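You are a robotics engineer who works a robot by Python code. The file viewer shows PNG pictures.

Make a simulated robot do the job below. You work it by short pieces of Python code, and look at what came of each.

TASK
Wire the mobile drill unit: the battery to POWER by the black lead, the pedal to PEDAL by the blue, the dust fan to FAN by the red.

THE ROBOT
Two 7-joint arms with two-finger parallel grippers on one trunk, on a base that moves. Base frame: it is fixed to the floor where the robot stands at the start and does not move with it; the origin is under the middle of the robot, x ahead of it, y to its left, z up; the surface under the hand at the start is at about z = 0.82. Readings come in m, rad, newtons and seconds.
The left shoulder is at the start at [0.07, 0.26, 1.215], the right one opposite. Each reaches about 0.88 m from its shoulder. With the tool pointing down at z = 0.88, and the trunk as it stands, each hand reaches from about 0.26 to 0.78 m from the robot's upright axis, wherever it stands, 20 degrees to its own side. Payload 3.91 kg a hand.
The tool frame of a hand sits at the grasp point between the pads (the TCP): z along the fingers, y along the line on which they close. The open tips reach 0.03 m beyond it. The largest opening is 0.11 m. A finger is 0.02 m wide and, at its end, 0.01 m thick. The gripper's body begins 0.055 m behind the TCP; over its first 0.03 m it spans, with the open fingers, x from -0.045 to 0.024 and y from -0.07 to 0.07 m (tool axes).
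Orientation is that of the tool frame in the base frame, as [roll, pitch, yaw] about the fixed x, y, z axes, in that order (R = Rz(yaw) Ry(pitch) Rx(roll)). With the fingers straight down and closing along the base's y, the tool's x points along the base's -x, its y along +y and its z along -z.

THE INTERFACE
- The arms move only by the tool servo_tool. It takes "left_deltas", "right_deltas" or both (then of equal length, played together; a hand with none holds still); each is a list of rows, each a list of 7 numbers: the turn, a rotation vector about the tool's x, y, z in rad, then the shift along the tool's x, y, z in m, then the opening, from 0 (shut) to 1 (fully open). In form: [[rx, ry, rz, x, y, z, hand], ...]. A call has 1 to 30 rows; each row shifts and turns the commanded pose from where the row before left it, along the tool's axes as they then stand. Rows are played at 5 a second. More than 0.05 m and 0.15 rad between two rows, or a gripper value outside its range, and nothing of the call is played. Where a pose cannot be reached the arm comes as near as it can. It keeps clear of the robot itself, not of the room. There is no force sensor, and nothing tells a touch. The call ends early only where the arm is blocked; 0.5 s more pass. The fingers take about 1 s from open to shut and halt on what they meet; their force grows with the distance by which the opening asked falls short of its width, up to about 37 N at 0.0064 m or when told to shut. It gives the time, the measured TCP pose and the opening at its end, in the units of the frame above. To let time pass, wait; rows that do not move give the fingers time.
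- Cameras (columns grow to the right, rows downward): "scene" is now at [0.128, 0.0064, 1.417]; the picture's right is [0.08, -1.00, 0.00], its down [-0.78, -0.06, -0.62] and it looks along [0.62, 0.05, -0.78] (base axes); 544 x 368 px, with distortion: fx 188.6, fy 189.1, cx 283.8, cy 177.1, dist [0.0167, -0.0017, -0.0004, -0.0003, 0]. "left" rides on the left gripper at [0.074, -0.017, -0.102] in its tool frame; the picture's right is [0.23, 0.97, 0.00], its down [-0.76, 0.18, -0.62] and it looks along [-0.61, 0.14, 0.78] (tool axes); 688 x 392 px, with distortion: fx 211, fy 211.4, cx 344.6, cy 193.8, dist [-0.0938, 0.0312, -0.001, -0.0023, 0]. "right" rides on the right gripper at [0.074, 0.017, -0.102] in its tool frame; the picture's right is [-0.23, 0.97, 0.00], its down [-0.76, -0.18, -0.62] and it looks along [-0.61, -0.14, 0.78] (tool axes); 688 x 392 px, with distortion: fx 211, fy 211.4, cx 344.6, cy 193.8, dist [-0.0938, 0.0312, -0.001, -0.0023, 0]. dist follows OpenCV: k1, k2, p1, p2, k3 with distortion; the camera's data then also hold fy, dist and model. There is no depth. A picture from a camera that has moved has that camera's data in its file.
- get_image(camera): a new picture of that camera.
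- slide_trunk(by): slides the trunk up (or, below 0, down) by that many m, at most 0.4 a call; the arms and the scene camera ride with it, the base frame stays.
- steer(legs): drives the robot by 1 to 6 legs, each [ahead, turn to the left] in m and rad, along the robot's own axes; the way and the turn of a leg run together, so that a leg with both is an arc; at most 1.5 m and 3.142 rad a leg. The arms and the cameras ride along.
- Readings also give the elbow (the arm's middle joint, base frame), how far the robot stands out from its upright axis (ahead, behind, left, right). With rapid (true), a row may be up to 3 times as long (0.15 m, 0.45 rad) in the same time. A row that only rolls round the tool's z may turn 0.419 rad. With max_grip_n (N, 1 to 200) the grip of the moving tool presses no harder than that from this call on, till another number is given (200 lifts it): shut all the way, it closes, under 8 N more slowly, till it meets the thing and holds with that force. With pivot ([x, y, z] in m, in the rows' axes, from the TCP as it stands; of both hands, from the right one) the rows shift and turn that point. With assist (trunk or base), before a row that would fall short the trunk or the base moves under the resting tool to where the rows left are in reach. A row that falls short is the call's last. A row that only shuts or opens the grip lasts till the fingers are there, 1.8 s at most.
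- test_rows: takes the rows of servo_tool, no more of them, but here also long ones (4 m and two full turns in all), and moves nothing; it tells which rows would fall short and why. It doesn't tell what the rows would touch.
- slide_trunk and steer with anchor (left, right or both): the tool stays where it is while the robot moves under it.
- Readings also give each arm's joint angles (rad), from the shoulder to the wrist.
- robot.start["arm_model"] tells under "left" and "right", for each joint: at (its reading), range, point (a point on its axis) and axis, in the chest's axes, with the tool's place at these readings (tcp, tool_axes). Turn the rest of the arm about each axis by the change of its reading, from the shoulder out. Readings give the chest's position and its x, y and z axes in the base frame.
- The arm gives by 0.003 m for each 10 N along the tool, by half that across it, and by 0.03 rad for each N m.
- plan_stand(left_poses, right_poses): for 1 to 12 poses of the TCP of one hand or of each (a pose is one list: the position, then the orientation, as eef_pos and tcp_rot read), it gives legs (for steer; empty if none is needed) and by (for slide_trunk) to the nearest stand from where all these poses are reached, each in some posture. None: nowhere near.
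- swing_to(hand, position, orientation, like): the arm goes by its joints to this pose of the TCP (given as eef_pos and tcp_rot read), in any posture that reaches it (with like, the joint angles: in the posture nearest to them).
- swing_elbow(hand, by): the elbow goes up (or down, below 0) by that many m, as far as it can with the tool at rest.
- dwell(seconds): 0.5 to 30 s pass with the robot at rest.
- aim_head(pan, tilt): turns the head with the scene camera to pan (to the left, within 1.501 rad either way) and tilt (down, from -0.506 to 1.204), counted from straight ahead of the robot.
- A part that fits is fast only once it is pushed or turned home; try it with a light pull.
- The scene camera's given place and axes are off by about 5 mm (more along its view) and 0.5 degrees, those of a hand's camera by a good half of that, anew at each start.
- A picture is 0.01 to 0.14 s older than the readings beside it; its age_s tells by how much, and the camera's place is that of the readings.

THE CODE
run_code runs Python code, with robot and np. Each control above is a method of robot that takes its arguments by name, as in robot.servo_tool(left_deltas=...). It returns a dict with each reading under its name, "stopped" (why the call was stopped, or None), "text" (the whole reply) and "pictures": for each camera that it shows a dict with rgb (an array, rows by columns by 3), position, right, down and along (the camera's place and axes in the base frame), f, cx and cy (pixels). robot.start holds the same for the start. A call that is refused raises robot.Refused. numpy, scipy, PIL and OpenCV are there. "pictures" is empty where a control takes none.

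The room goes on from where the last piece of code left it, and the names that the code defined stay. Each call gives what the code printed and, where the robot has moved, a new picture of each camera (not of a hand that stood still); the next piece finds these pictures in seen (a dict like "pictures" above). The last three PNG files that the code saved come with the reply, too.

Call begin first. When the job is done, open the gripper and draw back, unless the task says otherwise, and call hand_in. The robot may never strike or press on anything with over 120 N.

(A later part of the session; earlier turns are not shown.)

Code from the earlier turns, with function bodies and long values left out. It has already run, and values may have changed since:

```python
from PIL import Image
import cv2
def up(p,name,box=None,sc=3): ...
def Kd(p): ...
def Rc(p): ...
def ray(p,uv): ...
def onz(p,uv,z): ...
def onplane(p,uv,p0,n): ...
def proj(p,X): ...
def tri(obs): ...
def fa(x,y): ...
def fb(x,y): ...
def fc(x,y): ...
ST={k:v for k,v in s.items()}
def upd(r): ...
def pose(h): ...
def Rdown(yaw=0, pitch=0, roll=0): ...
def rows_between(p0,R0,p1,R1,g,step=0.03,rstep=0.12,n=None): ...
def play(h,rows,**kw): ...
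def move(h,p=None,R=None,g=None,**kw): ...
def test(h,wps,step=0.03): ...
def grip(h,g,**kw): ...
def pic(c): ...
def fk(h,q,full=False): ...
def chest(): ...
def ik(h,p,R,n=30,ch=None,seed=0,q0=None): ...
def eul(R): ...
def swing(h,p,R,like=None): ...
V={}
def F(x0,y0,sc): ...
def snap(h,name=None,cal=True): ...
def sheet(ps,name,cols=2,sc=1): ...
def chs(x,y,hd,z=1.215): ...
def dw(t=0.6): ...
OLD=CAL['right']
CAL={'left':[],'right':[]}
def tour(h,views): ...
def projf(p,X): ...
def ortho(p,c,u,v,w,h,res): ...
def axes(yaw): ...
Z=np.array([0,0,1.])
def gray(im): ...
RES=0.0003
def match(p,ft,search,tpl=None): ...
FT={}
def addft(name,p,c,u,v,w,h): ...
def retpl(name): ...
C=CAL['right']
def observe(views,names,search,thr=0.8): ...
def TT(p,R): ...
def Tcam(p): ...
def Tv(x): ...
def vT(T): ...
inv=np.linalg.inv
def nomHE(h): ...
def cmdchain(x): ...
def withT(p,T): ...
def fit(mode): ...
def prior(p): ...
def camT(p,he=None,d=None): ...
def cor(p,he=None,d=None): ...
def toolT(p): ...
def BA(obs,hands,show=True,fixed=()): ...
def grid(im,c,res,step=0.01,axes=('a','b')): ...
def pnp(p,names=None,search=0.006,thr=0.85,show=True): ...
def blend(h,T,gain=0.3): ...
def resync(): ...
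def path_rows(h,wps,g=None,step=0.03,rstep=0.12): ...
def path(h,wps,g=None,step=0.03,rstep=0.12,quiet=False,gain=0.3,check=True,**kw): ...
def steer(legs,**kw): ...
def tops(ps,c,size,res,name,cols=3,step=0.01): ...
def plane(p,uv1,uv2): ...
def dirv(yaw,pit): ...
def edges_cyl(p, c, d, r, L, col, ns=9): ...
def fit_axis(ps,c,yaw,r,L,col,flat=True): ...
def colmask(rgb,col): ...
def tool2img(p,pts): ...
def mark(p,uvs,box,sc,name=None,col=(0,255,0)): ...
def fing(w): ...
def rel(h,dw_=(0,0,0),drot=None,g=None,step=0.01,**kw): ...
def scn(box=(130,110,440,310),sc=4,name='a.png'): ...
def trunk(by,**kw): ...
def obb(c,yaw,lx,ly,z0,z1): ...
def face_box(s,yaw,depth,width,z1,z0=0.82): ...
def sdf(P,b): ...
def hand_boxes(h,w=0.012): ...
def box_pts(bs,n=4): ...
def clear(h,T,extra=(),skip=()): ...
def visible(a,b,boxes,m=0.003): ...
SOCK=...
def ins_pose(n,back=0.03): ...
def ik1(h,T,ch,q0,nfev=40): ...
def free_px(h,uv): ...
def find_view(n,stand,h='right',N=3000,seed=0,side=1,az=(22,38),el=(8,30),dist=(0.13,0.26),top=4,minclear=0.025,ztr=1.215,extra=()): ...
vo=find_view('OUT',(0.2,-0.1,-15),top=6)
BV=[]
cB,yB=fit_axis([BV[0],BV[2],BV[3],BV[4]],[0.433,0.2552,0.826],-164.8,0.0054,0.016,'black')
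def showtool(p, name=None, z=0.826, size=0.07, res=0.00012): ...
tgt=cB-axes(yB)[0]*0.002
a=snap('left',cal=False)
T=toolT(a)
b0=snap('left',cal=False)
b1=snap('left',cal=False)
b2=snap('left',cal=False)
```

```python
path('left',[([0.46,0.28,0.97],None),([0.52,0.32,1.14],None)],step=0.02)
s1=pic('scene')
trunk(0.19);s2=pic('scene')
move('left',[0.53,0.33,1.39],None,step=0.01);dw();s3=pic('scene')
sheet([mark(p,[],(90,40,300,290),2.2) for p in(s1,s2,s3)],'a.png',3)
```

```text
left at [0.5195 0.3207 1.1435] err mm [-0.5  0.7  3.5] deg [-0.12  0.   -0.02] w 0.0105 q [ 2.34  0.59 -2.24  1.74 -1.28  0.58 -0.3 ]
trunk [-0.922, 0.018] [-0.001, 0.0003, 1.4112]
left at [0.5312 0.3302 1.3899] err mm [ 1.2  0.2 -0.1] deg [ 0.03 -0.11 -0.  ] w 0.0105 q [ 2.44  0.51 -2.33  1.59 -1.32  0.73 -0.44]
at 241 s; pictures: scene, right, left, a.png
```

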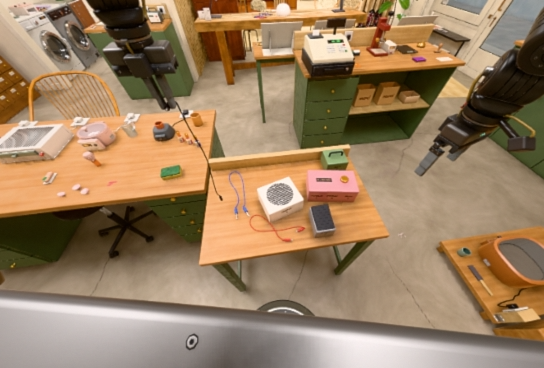

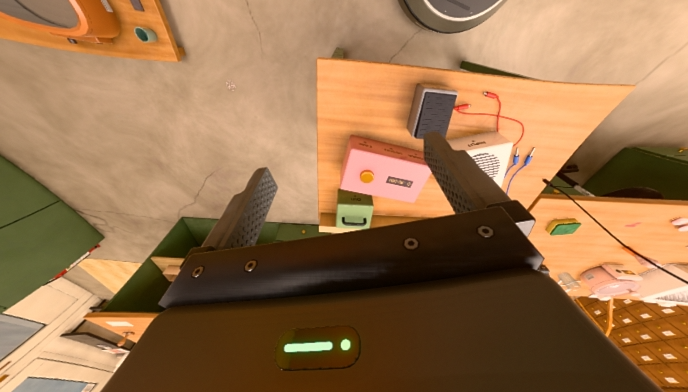

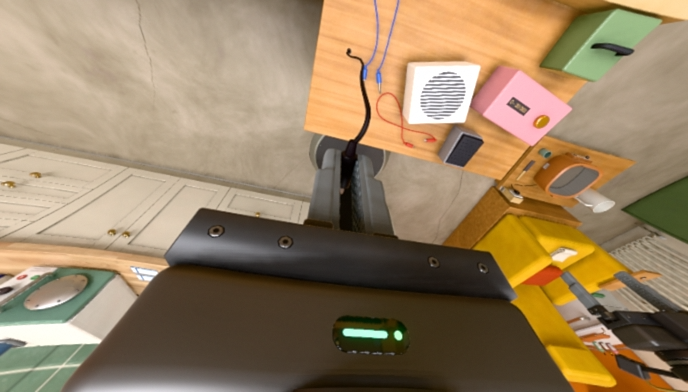

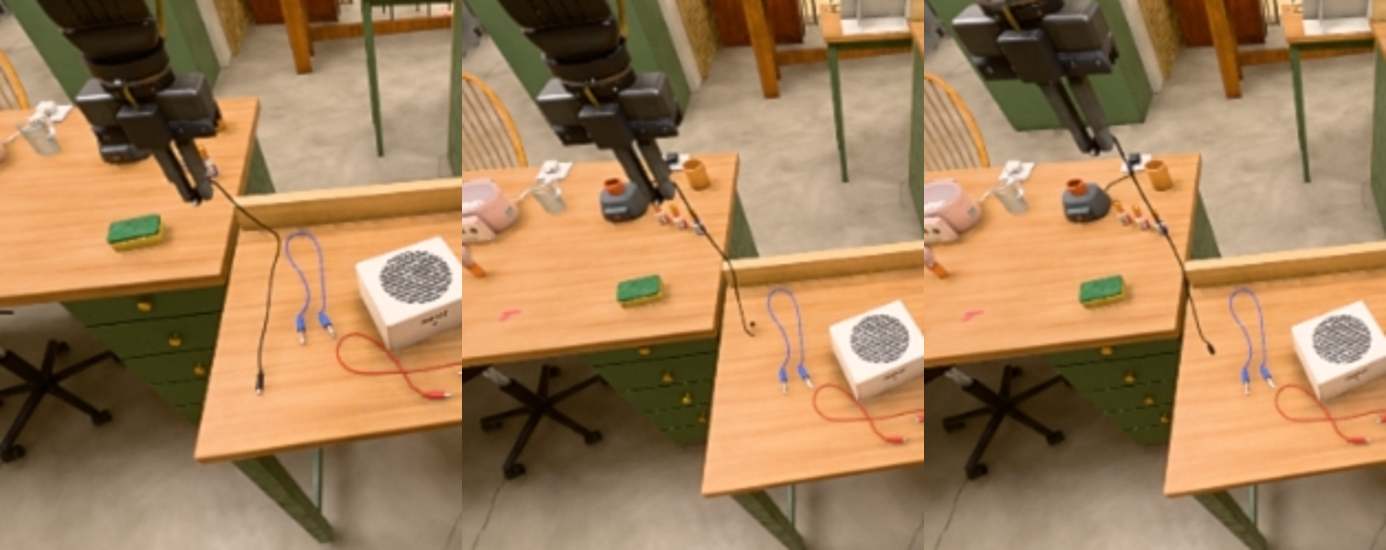

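```python
a=snap('right',cal=False);print(tri([(cor(a),(543,179)),(s3,(221.5,201))]),pose('left')[0])
move('left',[0.52,0.30,1.47],Rdown(-215),step=0.012,rstep=0.08)
def goto(x,y,hd):
    bx,by,bh=ST['robot x, y, heading'];d=np.hypot(x-bx,y-by);legs=[]
    wrap=lambda a:(a+np.pi)%(2*np.pi)-np.pi
    if d>0.01:
        a=np.arctan2(y-by,x-bx)
        if abs(wrap(a-bh))>np.pi/2: a=wrap(a+np.pi);d=-d
        legs=[[0,float(wrap(a-bh))],[float(d),0]];bh=a
    legs.append([0,float(wrap(np.radians(hd)-bh))]);legs=[l for l in legs if abs(l[0])>0.005 or abs(l[1])>0.01]
    print(legs);return steer(legs)
r=goto(0.2,-0.1,-15);print(r['text'])
```

```text
(array([0.5668, 0.3415, 0.8561]), [array([ 0.1, -1.2]), array([-0.1, -0.8])]) [0.5313 0.3301 1.3898]
left at [0.5213 0.2981 1.4713] err mm [ 1.3 -1.9  1.3] deg [ 0.15 -0.04  0.11] w 0.0105 q [ 2.62  0.33 -2.5   1.49 -1.27  0.99 -1.36]
[[0, -0.48019842839602633], [0.22602409163626785, 0], [0, 0.20639904059687675]]
base [0.1978, -0.1003, -0.246]
time_s: 248.5
left_eef_pos: [0.7804, 0.0583, 1.4698]
left_tcp_rot: [-3.135, -0.003, -0.865]
left_grip_width: 0.0105
left_joint angles: [2.62, 0.328, -2.496, 1.489, -1.271, 0.986, -1.354]
left_elbow: [0.555, 0.1868, 1.7153]
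right_eef_pos: [0.5858, -0.5688, 1.2844]
right_tcp_rot: [3.141, 0.005, -2.864]
right_grip_width: 0.1099
right_joint angles: [2.271, 0.784, -2.189, 1.895, -1.33, 0.421, 2.056]
right_elbow: [0.3667, -0.6639, 1.5841]
trunk travel left (down, up): [-0.921, 0.019]
robot x, y, heading: [0.1978, -0.1003, -0.246]
stands out: [0.62, 0.284, 0.444, 0.591]
chest position: [0.1978, -0.0962, 1.4108]
chest axes: [[0.9695, -0.245, 0.0007], [0.245, 0.9695, 0.0002], [-0.0007, 0.0, 1.0]]
head pan, tilt: [0.08, 0.895]
at 249 s; pictures: scene, right, left
```

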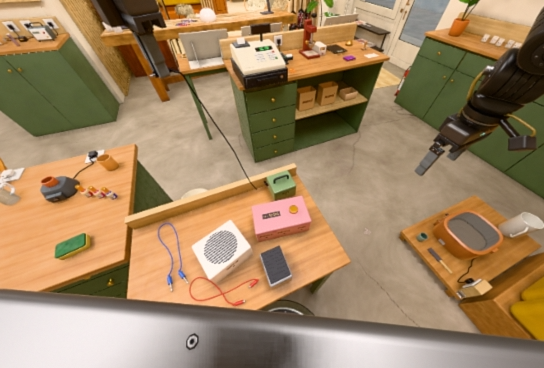

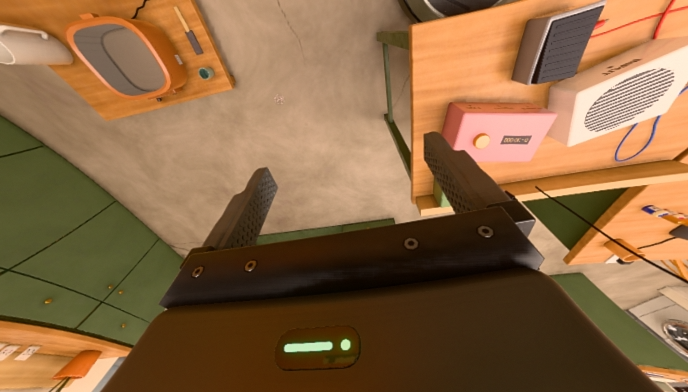

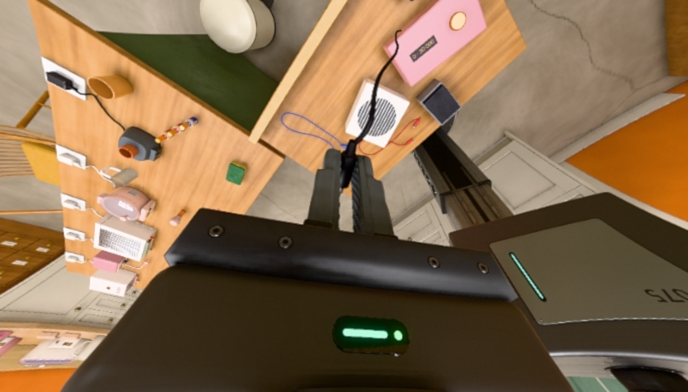

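```python
move('left',[0.785,0.175,1.45],Rdown(62),step=0.012,rstep=0.08);dw(8)
move('left',[0.785,0.175,1.37],None,step=0.01);dw(4)
s0=pic('scene')
path('left',[([0.787,0.165,1.345],None),([0.795,0.11,1.315],Rdown(55)),([0.80,0.06,1.27],Rdown(48))],step=0.01);dw()
s1=pic('scene');a=snap('right',cal=False)
sheet([mark(p,[],(140,120,330,300),3.6) for p in(s0,s1)],'a.png')
```

```text
left at [0.786  0.1738 1.4497] err mm [ 1.  -1.2 -0.3] deg [0.16 0.54 0.03] w 0.0105 q [ 2.65  0.53 -2.58  1.5  -1.41  0.88 -2.82]
left at [0.7856 0.1749 1.3707] err mm [ 0.6 -0.1  0.7] deg [ 0.1  -0.13 -0.04] w 0.0105 q [ 2.55  0.67 -2.5   1.69 -1.29  0.68 -2.62]
left at [0.7994 0.0606 1.2703] err mm [-0.6  0.6  0.3] deg [ 0.02  0.11 -0.18] w 0.0105 q [ 2.22  0.55 -2.27  1.72 -1.16  0.48 -2.55]
at 276 s; pictures: scene, left, a.png
```

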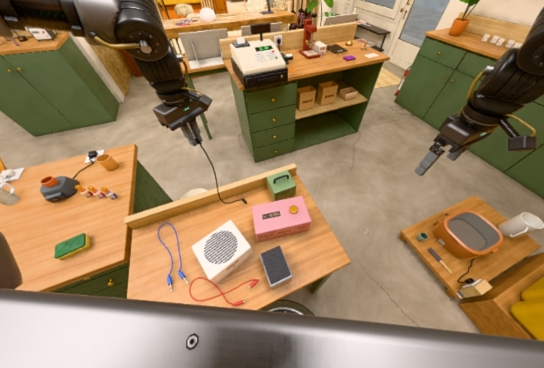

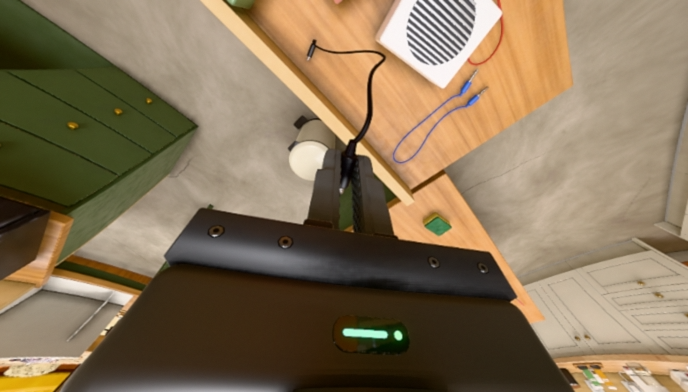

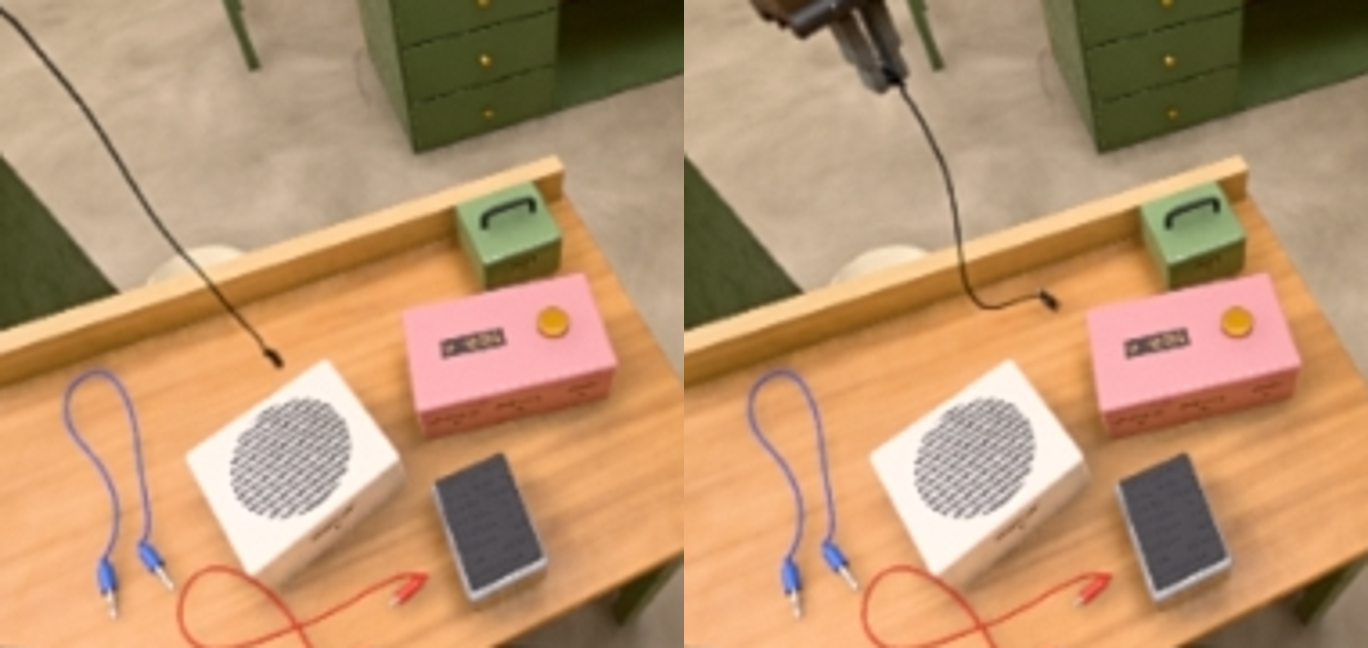

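```python
ps=[]
for i in range(3):
    dw(1);ps.append(snap('left',cal=False))
sheet([mark(p,[],(280,10,410,140),3.5) for p in ps],'a.png',3)
print(onz(cor(ps[-1]),(312,50),0.826))
```

```text
[ 0.8395 -0.0165  0.826 ]
at 279 s; pictures: scene, a.png
```

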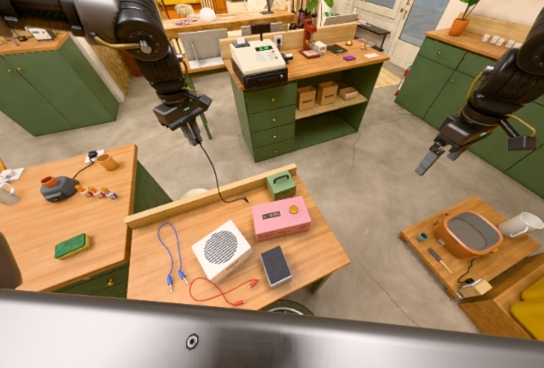

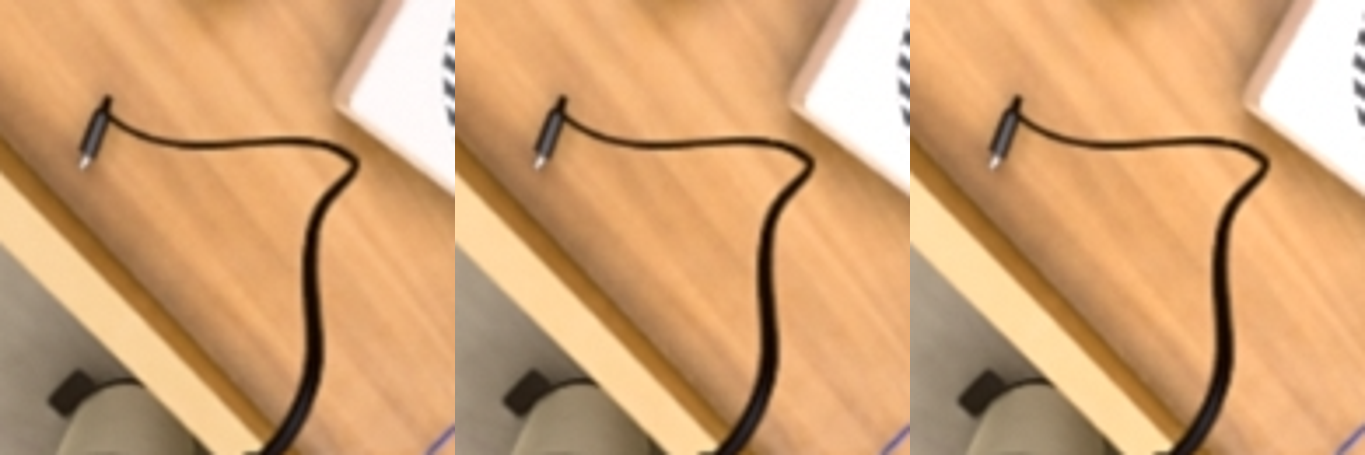

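```python
move('left',[0.80,0.03,1.25],Rdown(42),step=0.012)
trunk(-0.09)
move('left',[0.815,-0.07,1.13],Rdown(30),step=0.012)
trunk(-0.06)
move('left',[0.81,-0.19,1.03],Rdown(18),step=0.012);dw()
a=snap('left',cal=False);pnp(a)
scn((170,110,370,310),4.5)
```

```text
left at [0.7989 0.0297 1.2505] err mm [-1.1 -0.3  0.5] deg [-0.01  0.23  0.26] w 0.0105 q [ 2.16  0.49 -2.26  1.71 -1.13  0.46 -2.58]
trunk [-0.831, 0.109] [0.1996, -0.0975, 1.3231]
left at [ 0.8152 -0.0713  1.1286] err mm [ 0.2 -1.3 -1.4] deg [-0.02 -0.14 -0.  ] w 0.0105 q [ 2.04  0.25 -2.23  1.5  -1.06  0.48 -2.71]
trunk [-0.771, 0.169] [0.1989, -0.098, 1.2622]
left at [ 0.8097 -0.1893  1.0301] err mm [-0.3  0.7  0.1] deg [-0.38  0.12 -0.26] w 0.0105 q [ 1.92 -0.06 -2.27  1.19 -0.99  0.58 -2.85]
pnp [('labL', 0.97)] shift mm [ 0.57 -0.07 -0.17] mrad [-0.1 -0.2 -0. ] rms 0.02
at 289 s; pictures: scene, right, left, a.png
```

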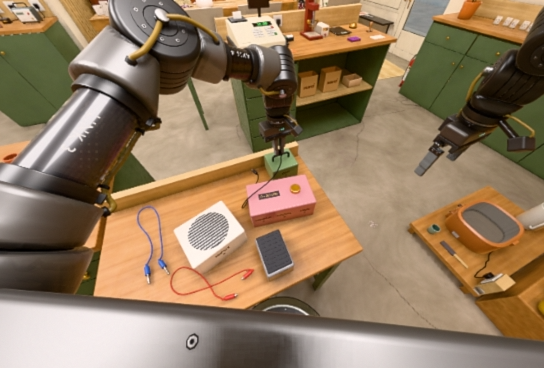

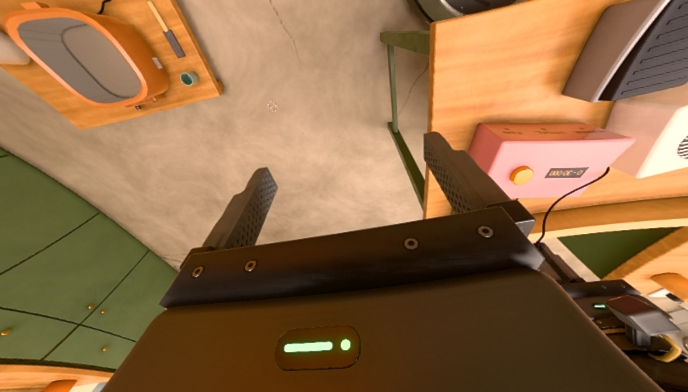

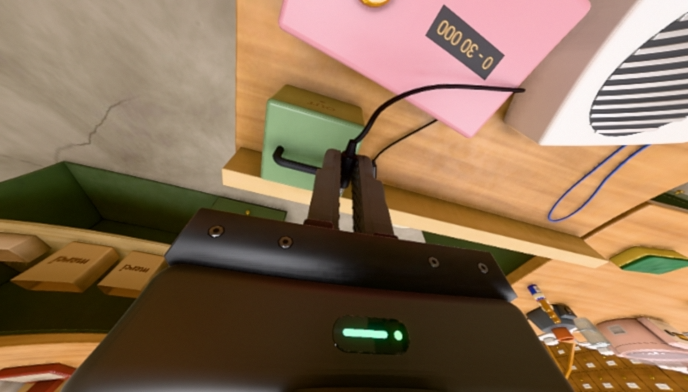

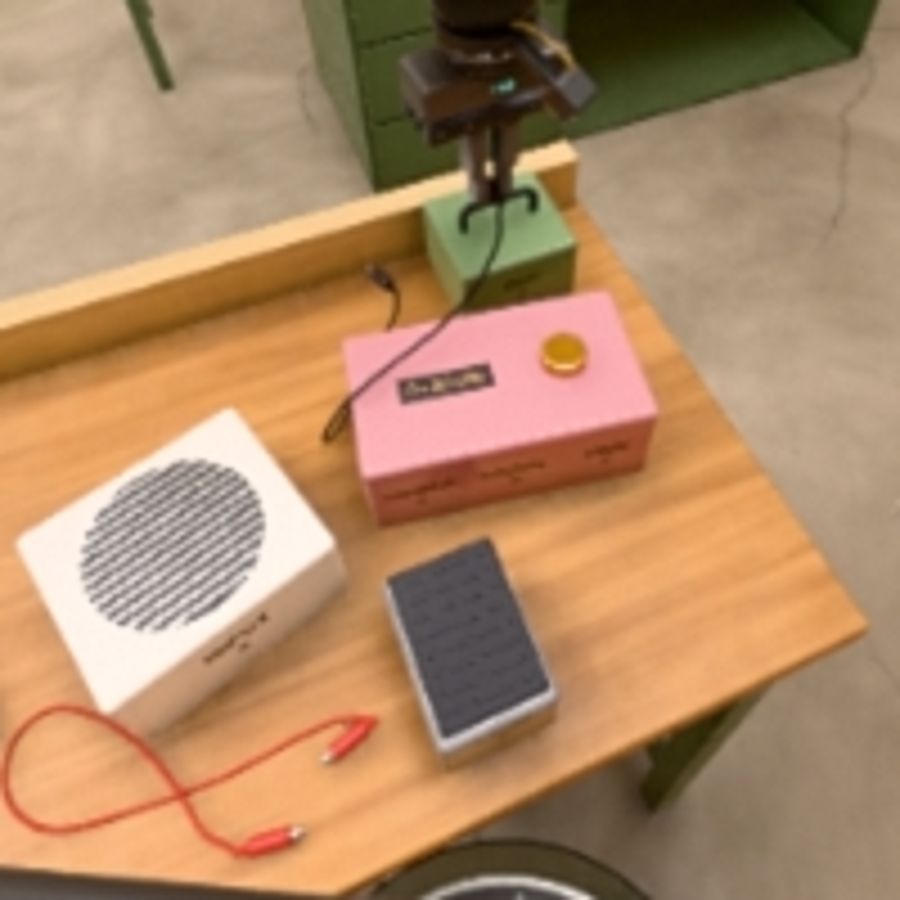

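```python
grip('right',0.0)
c,b=vo[5];TV=c[-1]
def swing(h,p,R,like=None):
    kw={} if like is None else {'like':[float(x) for x in like]}
    r=upd(robot.swing_to(hand=h,position=[float(x) for x in p],orientation=eul(R),**kw))
    blend(h,TT(p,R),0.0);print(h,pose(h)[0],np.round(ST[h+'_joint angles'],2));return r
pre=TV[:3,3]+np.array([-0.03,-0.10,0.12])
move('right',pre,TV[:3,:3]);dw();OV=[snap('right')]
move('right',TV[:3,3]+np.array([-0.01,-0.02,0.05]),None);dw();OV.append(snap('right'))
move('right',TV[:3,3],None,step=0.015);dw();OV.append(snap('right'))
sheet(OV,'a.png')
```

```text
width 0.0002
right at [ 0.828  -0.4659  1.003 ] err mm [1.1 0.7 0.4] deg [-0.04  0.05  0.12] w 0.0002 q [ 1.47  0.56 -1.82  0.96 -0.49  0.87  1.93]
right at [ 0.8469 -0.3852  0.9309] err mm [-0.   1.4 -1.7] deg [ 0.07 -0.03  0.14] w 0.0002 q [ 1.33  0.39 -1.77  0.86 -0.43  0.76  1.92]
right at [ 0.8576 -0.3671  0.8831] err mm [ 0.7 -0.5  0.5] deg [-0.05 -0.01  0.04] w 0.0002 q [ 1.26  0.26 -1.84  0.64 -0.33  0.85  1.93]
at 298 s; pictures: scene, right, a.png
```

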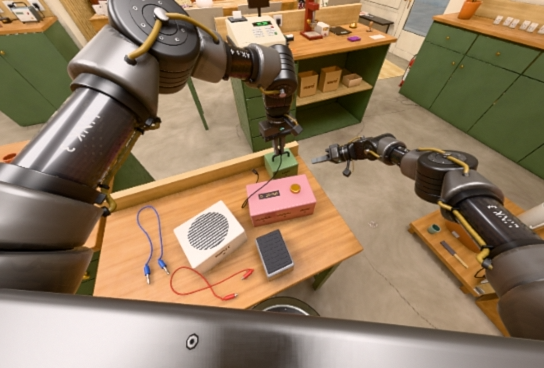

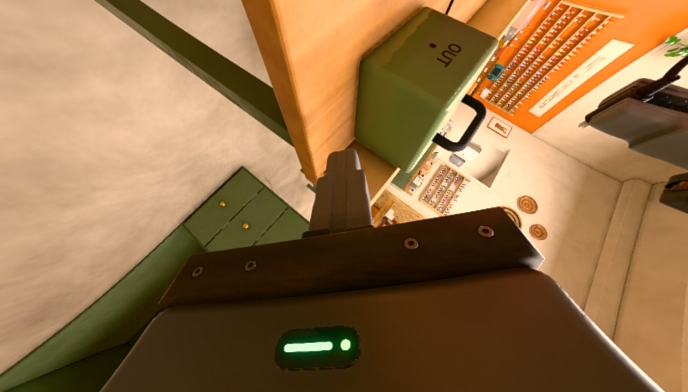

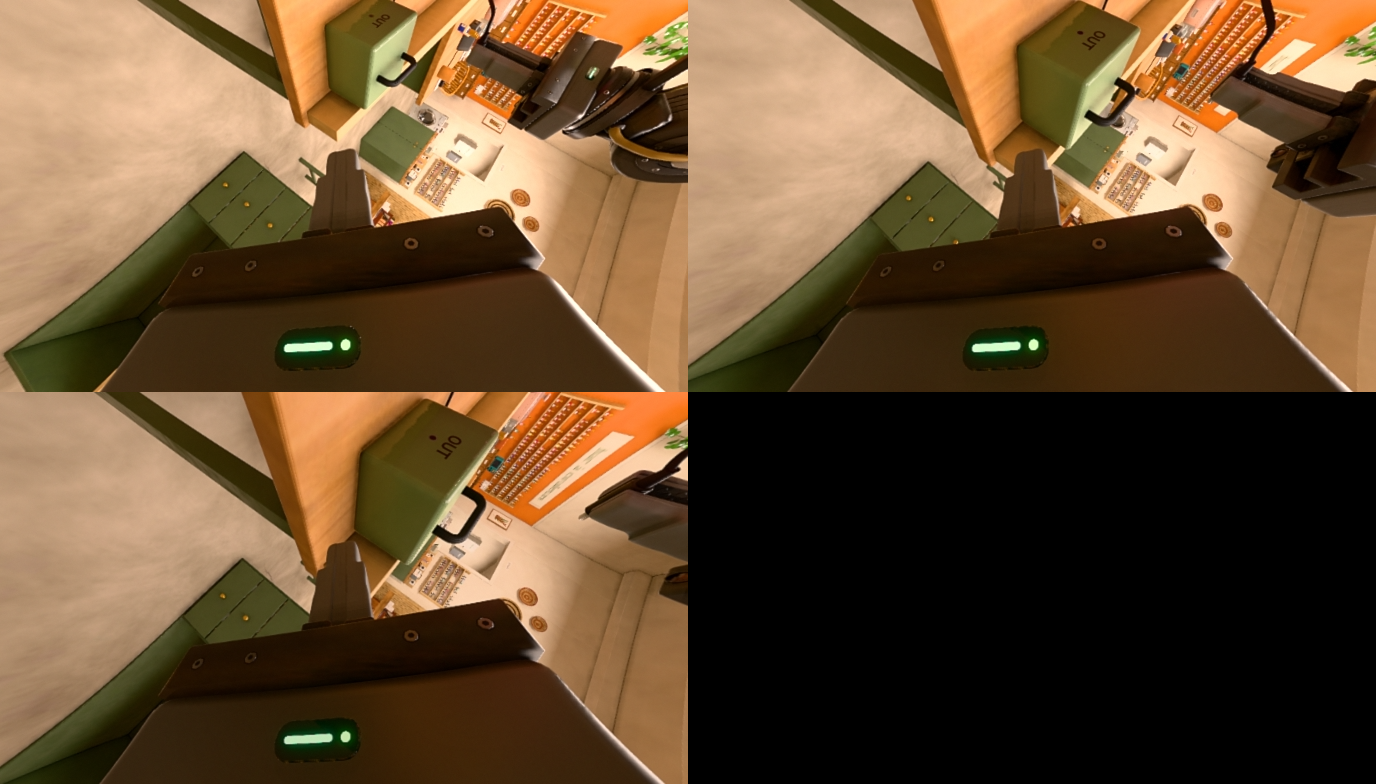

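```python
def look(p,c,size=0.06,res=0.0001,step=0.005,h=None,g=True):
    pc=cor(p);c=np.array(c,float);v=c-pc['position'];v/=np.linalg.norm(v);u=np.cross(v,Z);u/=np.linalg.norm(u);dn=np.cross(v,u)
    im=ortho(p,c,u,dn,size,h or size,res)
    if g: im=grid(im,0,res,step)
    return im
def lookpt(p,c,xy,size=0.06,res=0.0001,h=None):
    # pixel of the camera for a point clicked in look()
    pc=cor(p);c=np.array(c,float);v=c-pc['position'];v/=np.linalg.norm(v);u=np.cross(v,Z);u/=np.linalg.norm(u);dn=np.cross(v,u)
    n=round(size/res);m=round((h or size)/res)
    return projf(pc,c+u*(xy[0]-(n-1)/2)*res+dn*(xy[1]-(m-1)/2)*res)[0]
T2=vo[1][0][-1]
move('right',T2[:3,3]+[0,-0.015,0.01],T2[:3,:3],step=0.015);dw();OV.append(snap('right'))
for p_ in ([0.80,-0.185,0.97],[0.785,-0.25,0.98]):
    move('left',p_,Rdown(16,8),step=0.015);dw();OV.append(snap('left'))
    OV.append(snap('right',cal=False))
s_=np.array(SOCK['OUT'][0]);f3,r3=axes(14)
sheet([grid(ortho(p,s_+Z*0.01,r3,-Z,0.12,0.11,0.00035),0,0.00035) for p in OV+[C[3],C[5],C[6],OLD[6]]],'a.png',4)
sheet(OV[4:],'b.png')
```

```text
right at [ 0.874  -0.3663  0.8809] err mm [ 0.7 -0.8  0.5] deg [-0.01 -0.05  0.16] w 0.0002 q [ 1.35  0.22 -1.99  0.7  -0.36  0.66  1.78]
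left at [ 0.8005 -0.1854  0.9698] err mm [ 0.5 -0.4 -0.2] deg [ 0.07 -0.12 -0.32] w 0.0105 q [ 1.85 -0.08 -2.3   1.32 -0.95  0.32 -2.76]
left at [ 0.7844 -0.2503  0.9797] err mm [-0.6 -0.3 -0.3] deg [ 0.15  0.02 -0.19] w 0.0105 q [ 1.84 -0.24 -2.29  1.13 -0.99  0.42 -2.76]
at 304 s; pictures: scene, right, left, a.png, b.png
```

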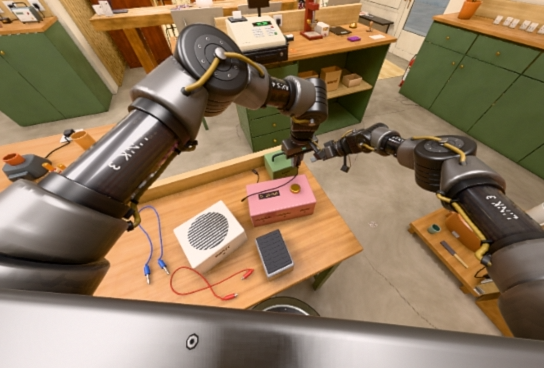

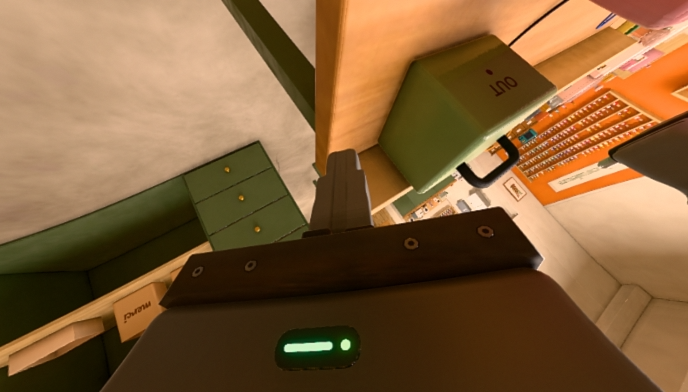

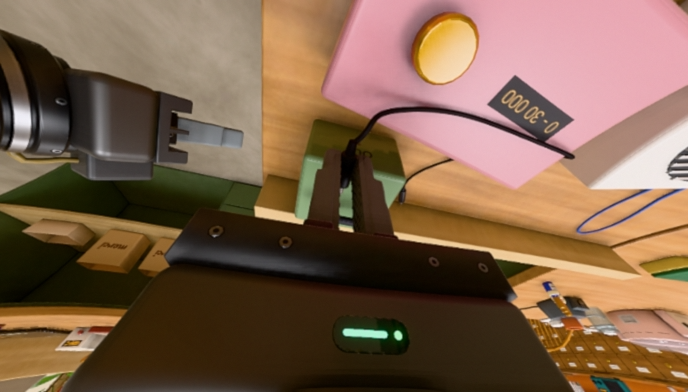

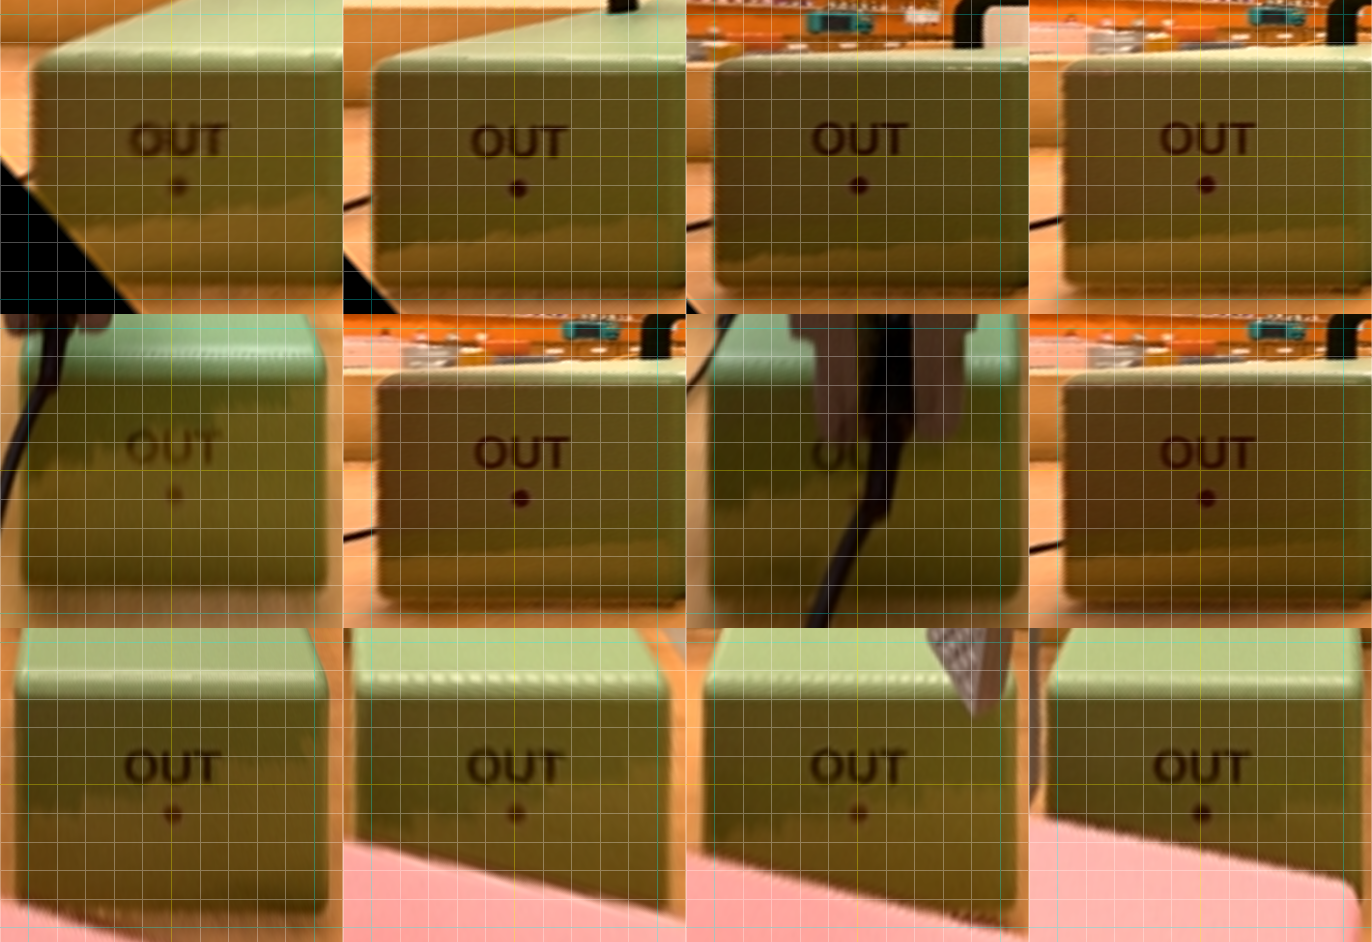

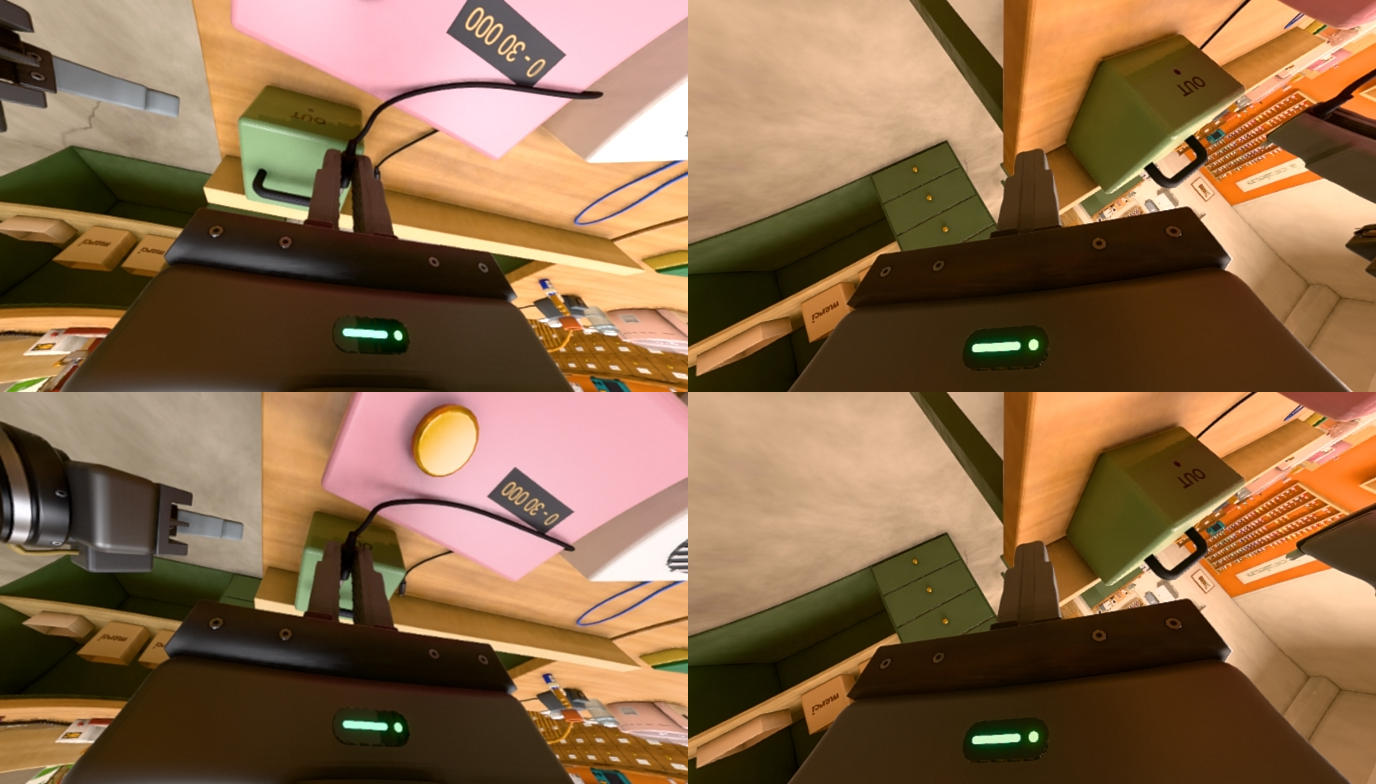

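```python
def retpl(name):
    ft=FT[name]
    if ft['ref'] is None: return
    ft['tpl']=gray(ortho(ft['ref'],ft['c'],ft['u'],ft['v'],ft['w'],ft['h'],RES))
def addsock(name,c,yaw,diam):
    n=int(round((diam+0.006)/RES));n+=1-n%2;a=(np.arange(n)-(n-1)/2)*RES
    t=np.clip((np.hypot(*np.meshgrid(a,a))-diam/2)/RES+.5,0,1).astype(np.float32)
    FT[name]=dict(c=np.array(c,float),u=axes(yaw)[1],v=-Z,w=n*RES,h=n*RES,ref=None,tpl=cv2.GaussianBlur(t*100,(0,0),3))
addsock('sOUT',[0.8191,-0.2185,0.8598],14,0.0062)
for n,d in(('POWER',.0065),('PEDAL',.0075),('FAN',.0065)): addsock('s'+n,FT[n]['c']-Z*0.0042,4.2,d)
addsock('sINPUT',FT['INPUT']['c']-Z*0.0105-axes(31.5)[1]*0.008,31.5,0.0065)
addft('OUT',C[3],[0.8191,-0.2185,0.8755],r3,-Z,0.042,0.02)
ALL=C+OLD+CAL['left']+[V['R4']]+OV[:4]
ALL=[p for i,p in enumerate(ALL) if not any(p is q for q in ALL[:i])]
for it in range(2):
    obs=observe(ALL,FT,0.004,0.88);obs,r=BA(obs,['right','left'],it==1)
```

```text
n 128 rms px 0.03468060534834613 view mm 0.342648119841476 mrad 0.18338767437324535
right [ 0.6419 -0.9361  0.2065] [-0.0639 -0.083   0.0063] sd [0.3503 0.5866 0.5639] [0.0652 0.0789 0.0674]
left [-1.2023 -1.8361 -3.8176] [-0.2358  0.1098 -0.0155] sd [0.5595 0.7293 0.6267] [0.1235 0.1161 0.1036]
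labL [ 0.692  -0.1137  0.9147] 18 [0.18 0.17 0.7 ]
labR [ 0.694  -0.1575  0.9146] 25 [0.18 0.17 0.69]
POWER [ 0.6266 -0.1045  0.8633] 11 [0.24 0.19 0.75]
PEDAL [ 0.632  -0.1798  0.8635] 8 [0.28 0.18 0.73]
FAN [ 0.6374 -0.2554  0.8646] 7 [0.36 0.24 0.73]
INPUT [0.5432 0.0206 0.8701] 4 [0.39 0.61 1.  ]
OUT [ 0.8197 -0.2187  0.8744] 9 [0.3  0.29 0.6 ]
sOUT [ 0.8195 -0.2188  0.8592] 11 [0.3  0.29 0.59]
sPOWER [ 0.6264 -0.1053  0.8595] 12 [0.24 0.19 0.74]
sPEDAL [ 0.6317 -0.1799  0.8595] 11 [0.26 0.18 0.72]
sFAN [ 0.637  -0.2545  0.8594] 8 [0.33 0.24 0.72]
sINPUT [0.5387 0.0275 0.8594] 4 [0.39 0.64 1.03]
at 304 s; pictures: none, as the robot has not moved
```

```python
sO=FT['sOUT']['c'].copy();fO,rO=axes(14)
P0=sO-fO*0.029+Z*0.0255
move('left',[P0[0],P0[1],0.985],Rdown(14),step=0.015)
move('left',[P0[0],P0[1],0.945],Rdown(14),step=0.01);dw()
def both(names=None):
    l=snap('left',cal=False);r=snap('right',cal=False);pnp(l,names,0.004);pnp(r,names,0.004);return l,r
l,r=both()
def plugw(l,pt): T=toolT(l);return T[:3,:3]@np.array(pt)+T[:3,3]
cw=plugw(l,[-0.005,0,0.0255]);print(cw)
Image.fromarray(look(r,cw+Z*0.02,0.11,0.0001)).save('a.png')
up(l,'b.png',(230,0,500,220),4)
tops([l,C[3],C[5],OV[4]],[0.775,-0.23,0.914],0.12,0.0003,'c.png',2)
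```

```text
left at [ 0.7915 -0.2265  0.9845] err mm [ 0.2 -0.7 -0.5] deg [0.01 0.12 0.07] w 0.0105 q [ 1.83 -0.16 -2.29  1.12 -0.96  0.55 -2.86]
left at [ 0.7892 -0.2263  0.9429] err mm [-2.1 -0.5 -2.1] deg [0.03 0.01 0.19] w 0.0105 q [ 1.76 -0.17 -2.32  1.09 -0.92  0.51 -2.86]
pnp [('labL', 0.87)] shift mm [0.43 0.51 0.48] mrad [-0.2  0.   0.2] rms 0.02
pnp [('OUT', 0.95), ('sOUT', 0.99)] shift mm [-0.43 -0.09 -0.36] mrad [ 0.1  0.  -0.1] rms 0.06
[ 0.7961 -0.225   0.9189]
at 307 s; pictures: scene, left, a.png, b.png, c.png
```

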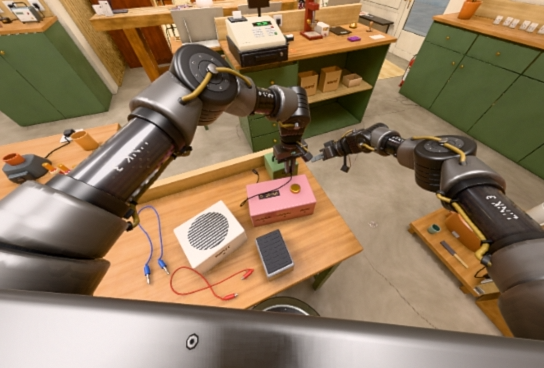

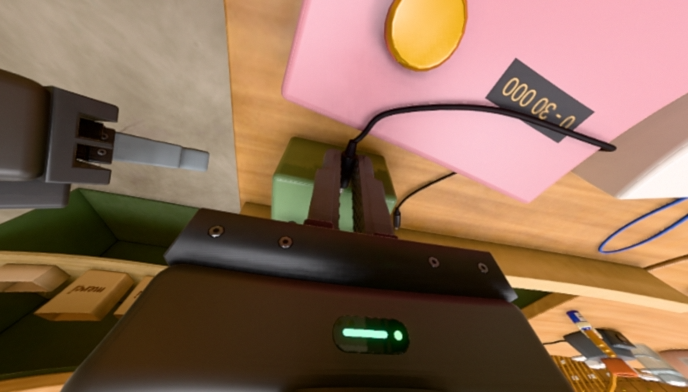

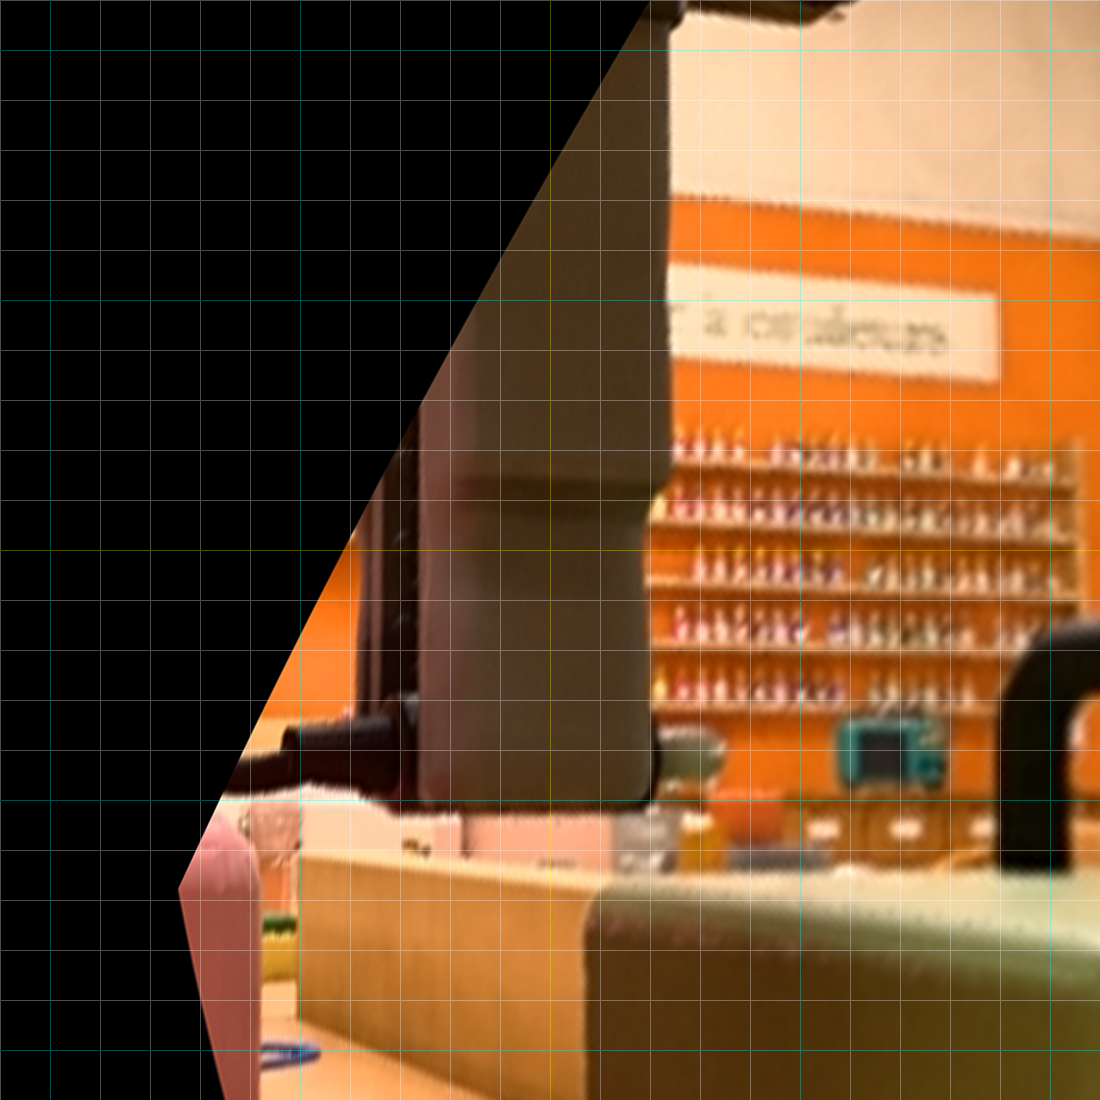

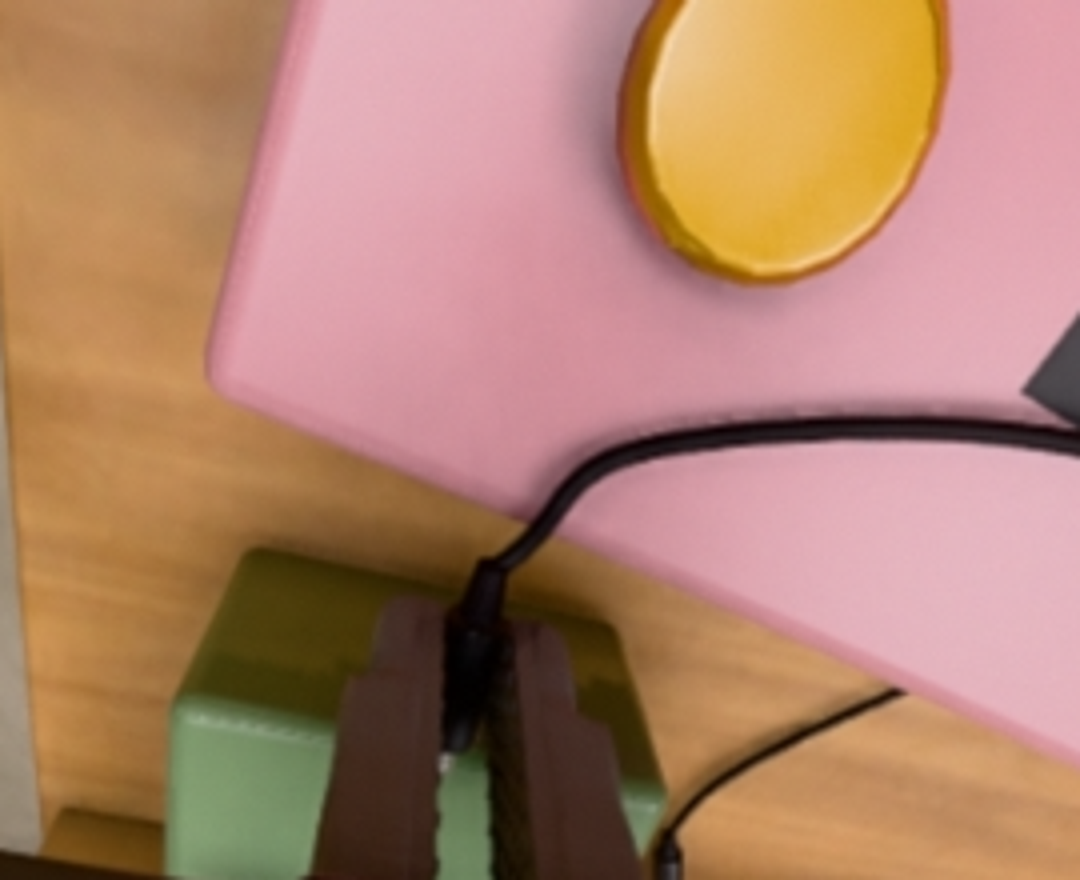

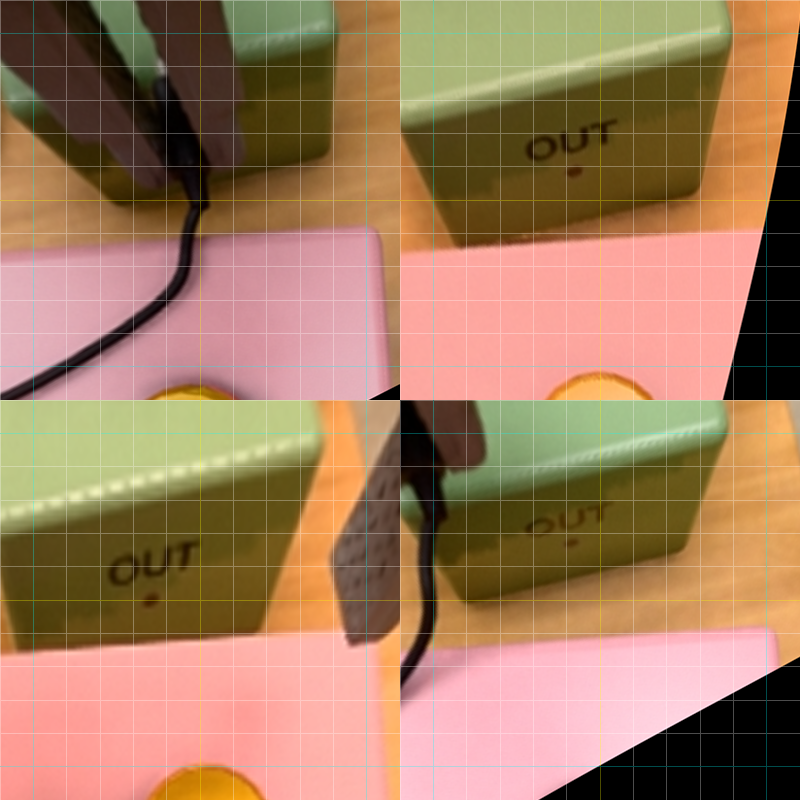

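```python
PT=dict(tip=np.array([-0.024,0,0.0258]),front=np.array([-0.015,0,0.0258]),tail=np.array([0.020,0,0.0258]))
def report(l,s_,yaw):
    f_,r_=axes(yaw);t=plugw(l,PT['tip']);e=t-s_;T=toolT(l);d=-T[:3,0]
    print('tip rel socket mm: fwd %.2f right %.2f up %.2f | tool yaw err %.2f pitch %.2f'%(e@f_*1e3,e@r_*1e3,e[2]*1e3,np.degrees(np.arctan2(d[1],d[0]))-yaw,np.degrees(np.arcsin(d[2]))));return np.array([e@f_,e@r_,e[2]])
def side(r,l,s_,size=0.06,res=0.00006,h=0.04):
    im=look(r,s_,size,res,h=h,g=False);pc=cor(r);v=s_-pc['position'];v/=np.linalg.norm(v);u=np.cross(v,Z);u/=np.linalg.norm(u);dn=np.cross(v,u)
    def px(X):
        w=X-pc['position'];Q=pc['position']+w*np.dot(s_-pc['position'],v)/np.dot(w,v)-s_
        return (int(round(Q@u/res+(im.shape[1]-1)/2)),int(round(Q@dn/res+(im.shape[0]-1)/2)))
    im=(255*(im/255.)**0.7).astype(np.uint8)
    for k in PT: cv2.drawMarker(im,px(plugw(l,PT[k])),(0,255,255),cv2.MARKER_CROSS,14,1)
    cv2.drawMarker(im,px(s_),(0,255,0),cv2.MARKER_TILTED_CROSS,14,1)
    return im
def own(l,s_,box=(310,125,385,215),sc=7.4):
    q=dict(l);q['rgb']=(255*(l['rgb']/255.)**0.6).astype(np.uint8)
    im=mark(q,tool2img(l,[PT[k] for k in PT]),box,sc,col=(0,255,255))
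    u,v=projf(cor(l),s_)[0];cv2.drawMarker(im,(int((u-box[0]+.5)*sc),int((v-box[1]+.5)*sc)),(0,255,0),cv2.MARKER_TILTED_CROSS,12,1);return im
def panel(l,r,s_,name='a.png'):
    A=side(r,l,s_);B=own(l,s_);H=max(A.shape[0],B.shape[0]);pad=lambda m:np.pad(m,((0,H-m.shape[0]),(0,0),(0,0)))
    Image.fromarray(np.hstack([pad(A),pad(B)])).save(name)
report(l,sO,14)
rel('left',[0,0,-0.03],step=0.005);dw();l,r=both();report(l,sO,14);Image.fromarray(look(r,sO+Z*0.03-fO*0.02,0.1,0.0001)).save('b.png')
rel('left',[0,0,-0.029],step=0.005);dw();l,r=both();e=report(l,sO,14);panel(l,r,sO)
```

```text
tip rel socket mm: fwd -5.18 right 0.39 up 59.41 | tool yaw err 0.13 pitch -0.01
left at [ 0.792  -0.2256  0.9138] err mm [ 1.3  0.3 -0.6] deg [0.02 0.01 0.02] w 0.0105 q [ 1.7  -0.18 -2.35  1.04 -0.89  0.49 -2.87]
pnp [('labL', 0.99), ('labR', 0.99)] shift mm [-0.22  0.05  0.13] mrad [ 0.  -0.2  0.2] rms 0.06
pnp [('OUT', 0.93), ('sOUT', 0.99)] shift mm [-0.34 -0.02 -0.4 ] mrad [ 0.1  0.  -0.1] rms 0.03
tip rel socket mm: fwd -4.86 right 0.23 up 30.15 | tool yaw err 0.12 pitch 0.03
left at [ 0.7916 -0.2266  0.8862] err mm [ 0.8 -0.7  0.9] deg [0.02 0.01 0.13] w 0.0105 q [ 1.64 -0.2  -2.38  0.99 -0.87  0.48 -2.88]
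no features
pnp [('OUT', 0.91), ('sOUT', 0.92)] shift mm [-0.42 -0.12 -0.36] mrad [ 0.1  0.  -0.1] rms 0.06
tip rel socket mm: fwd -4.90 right 0.99 up 1.71 | tool yaw err 0.10 pitch -0.01
at 311 s; pictures: scene, left, b.png, a.png
```

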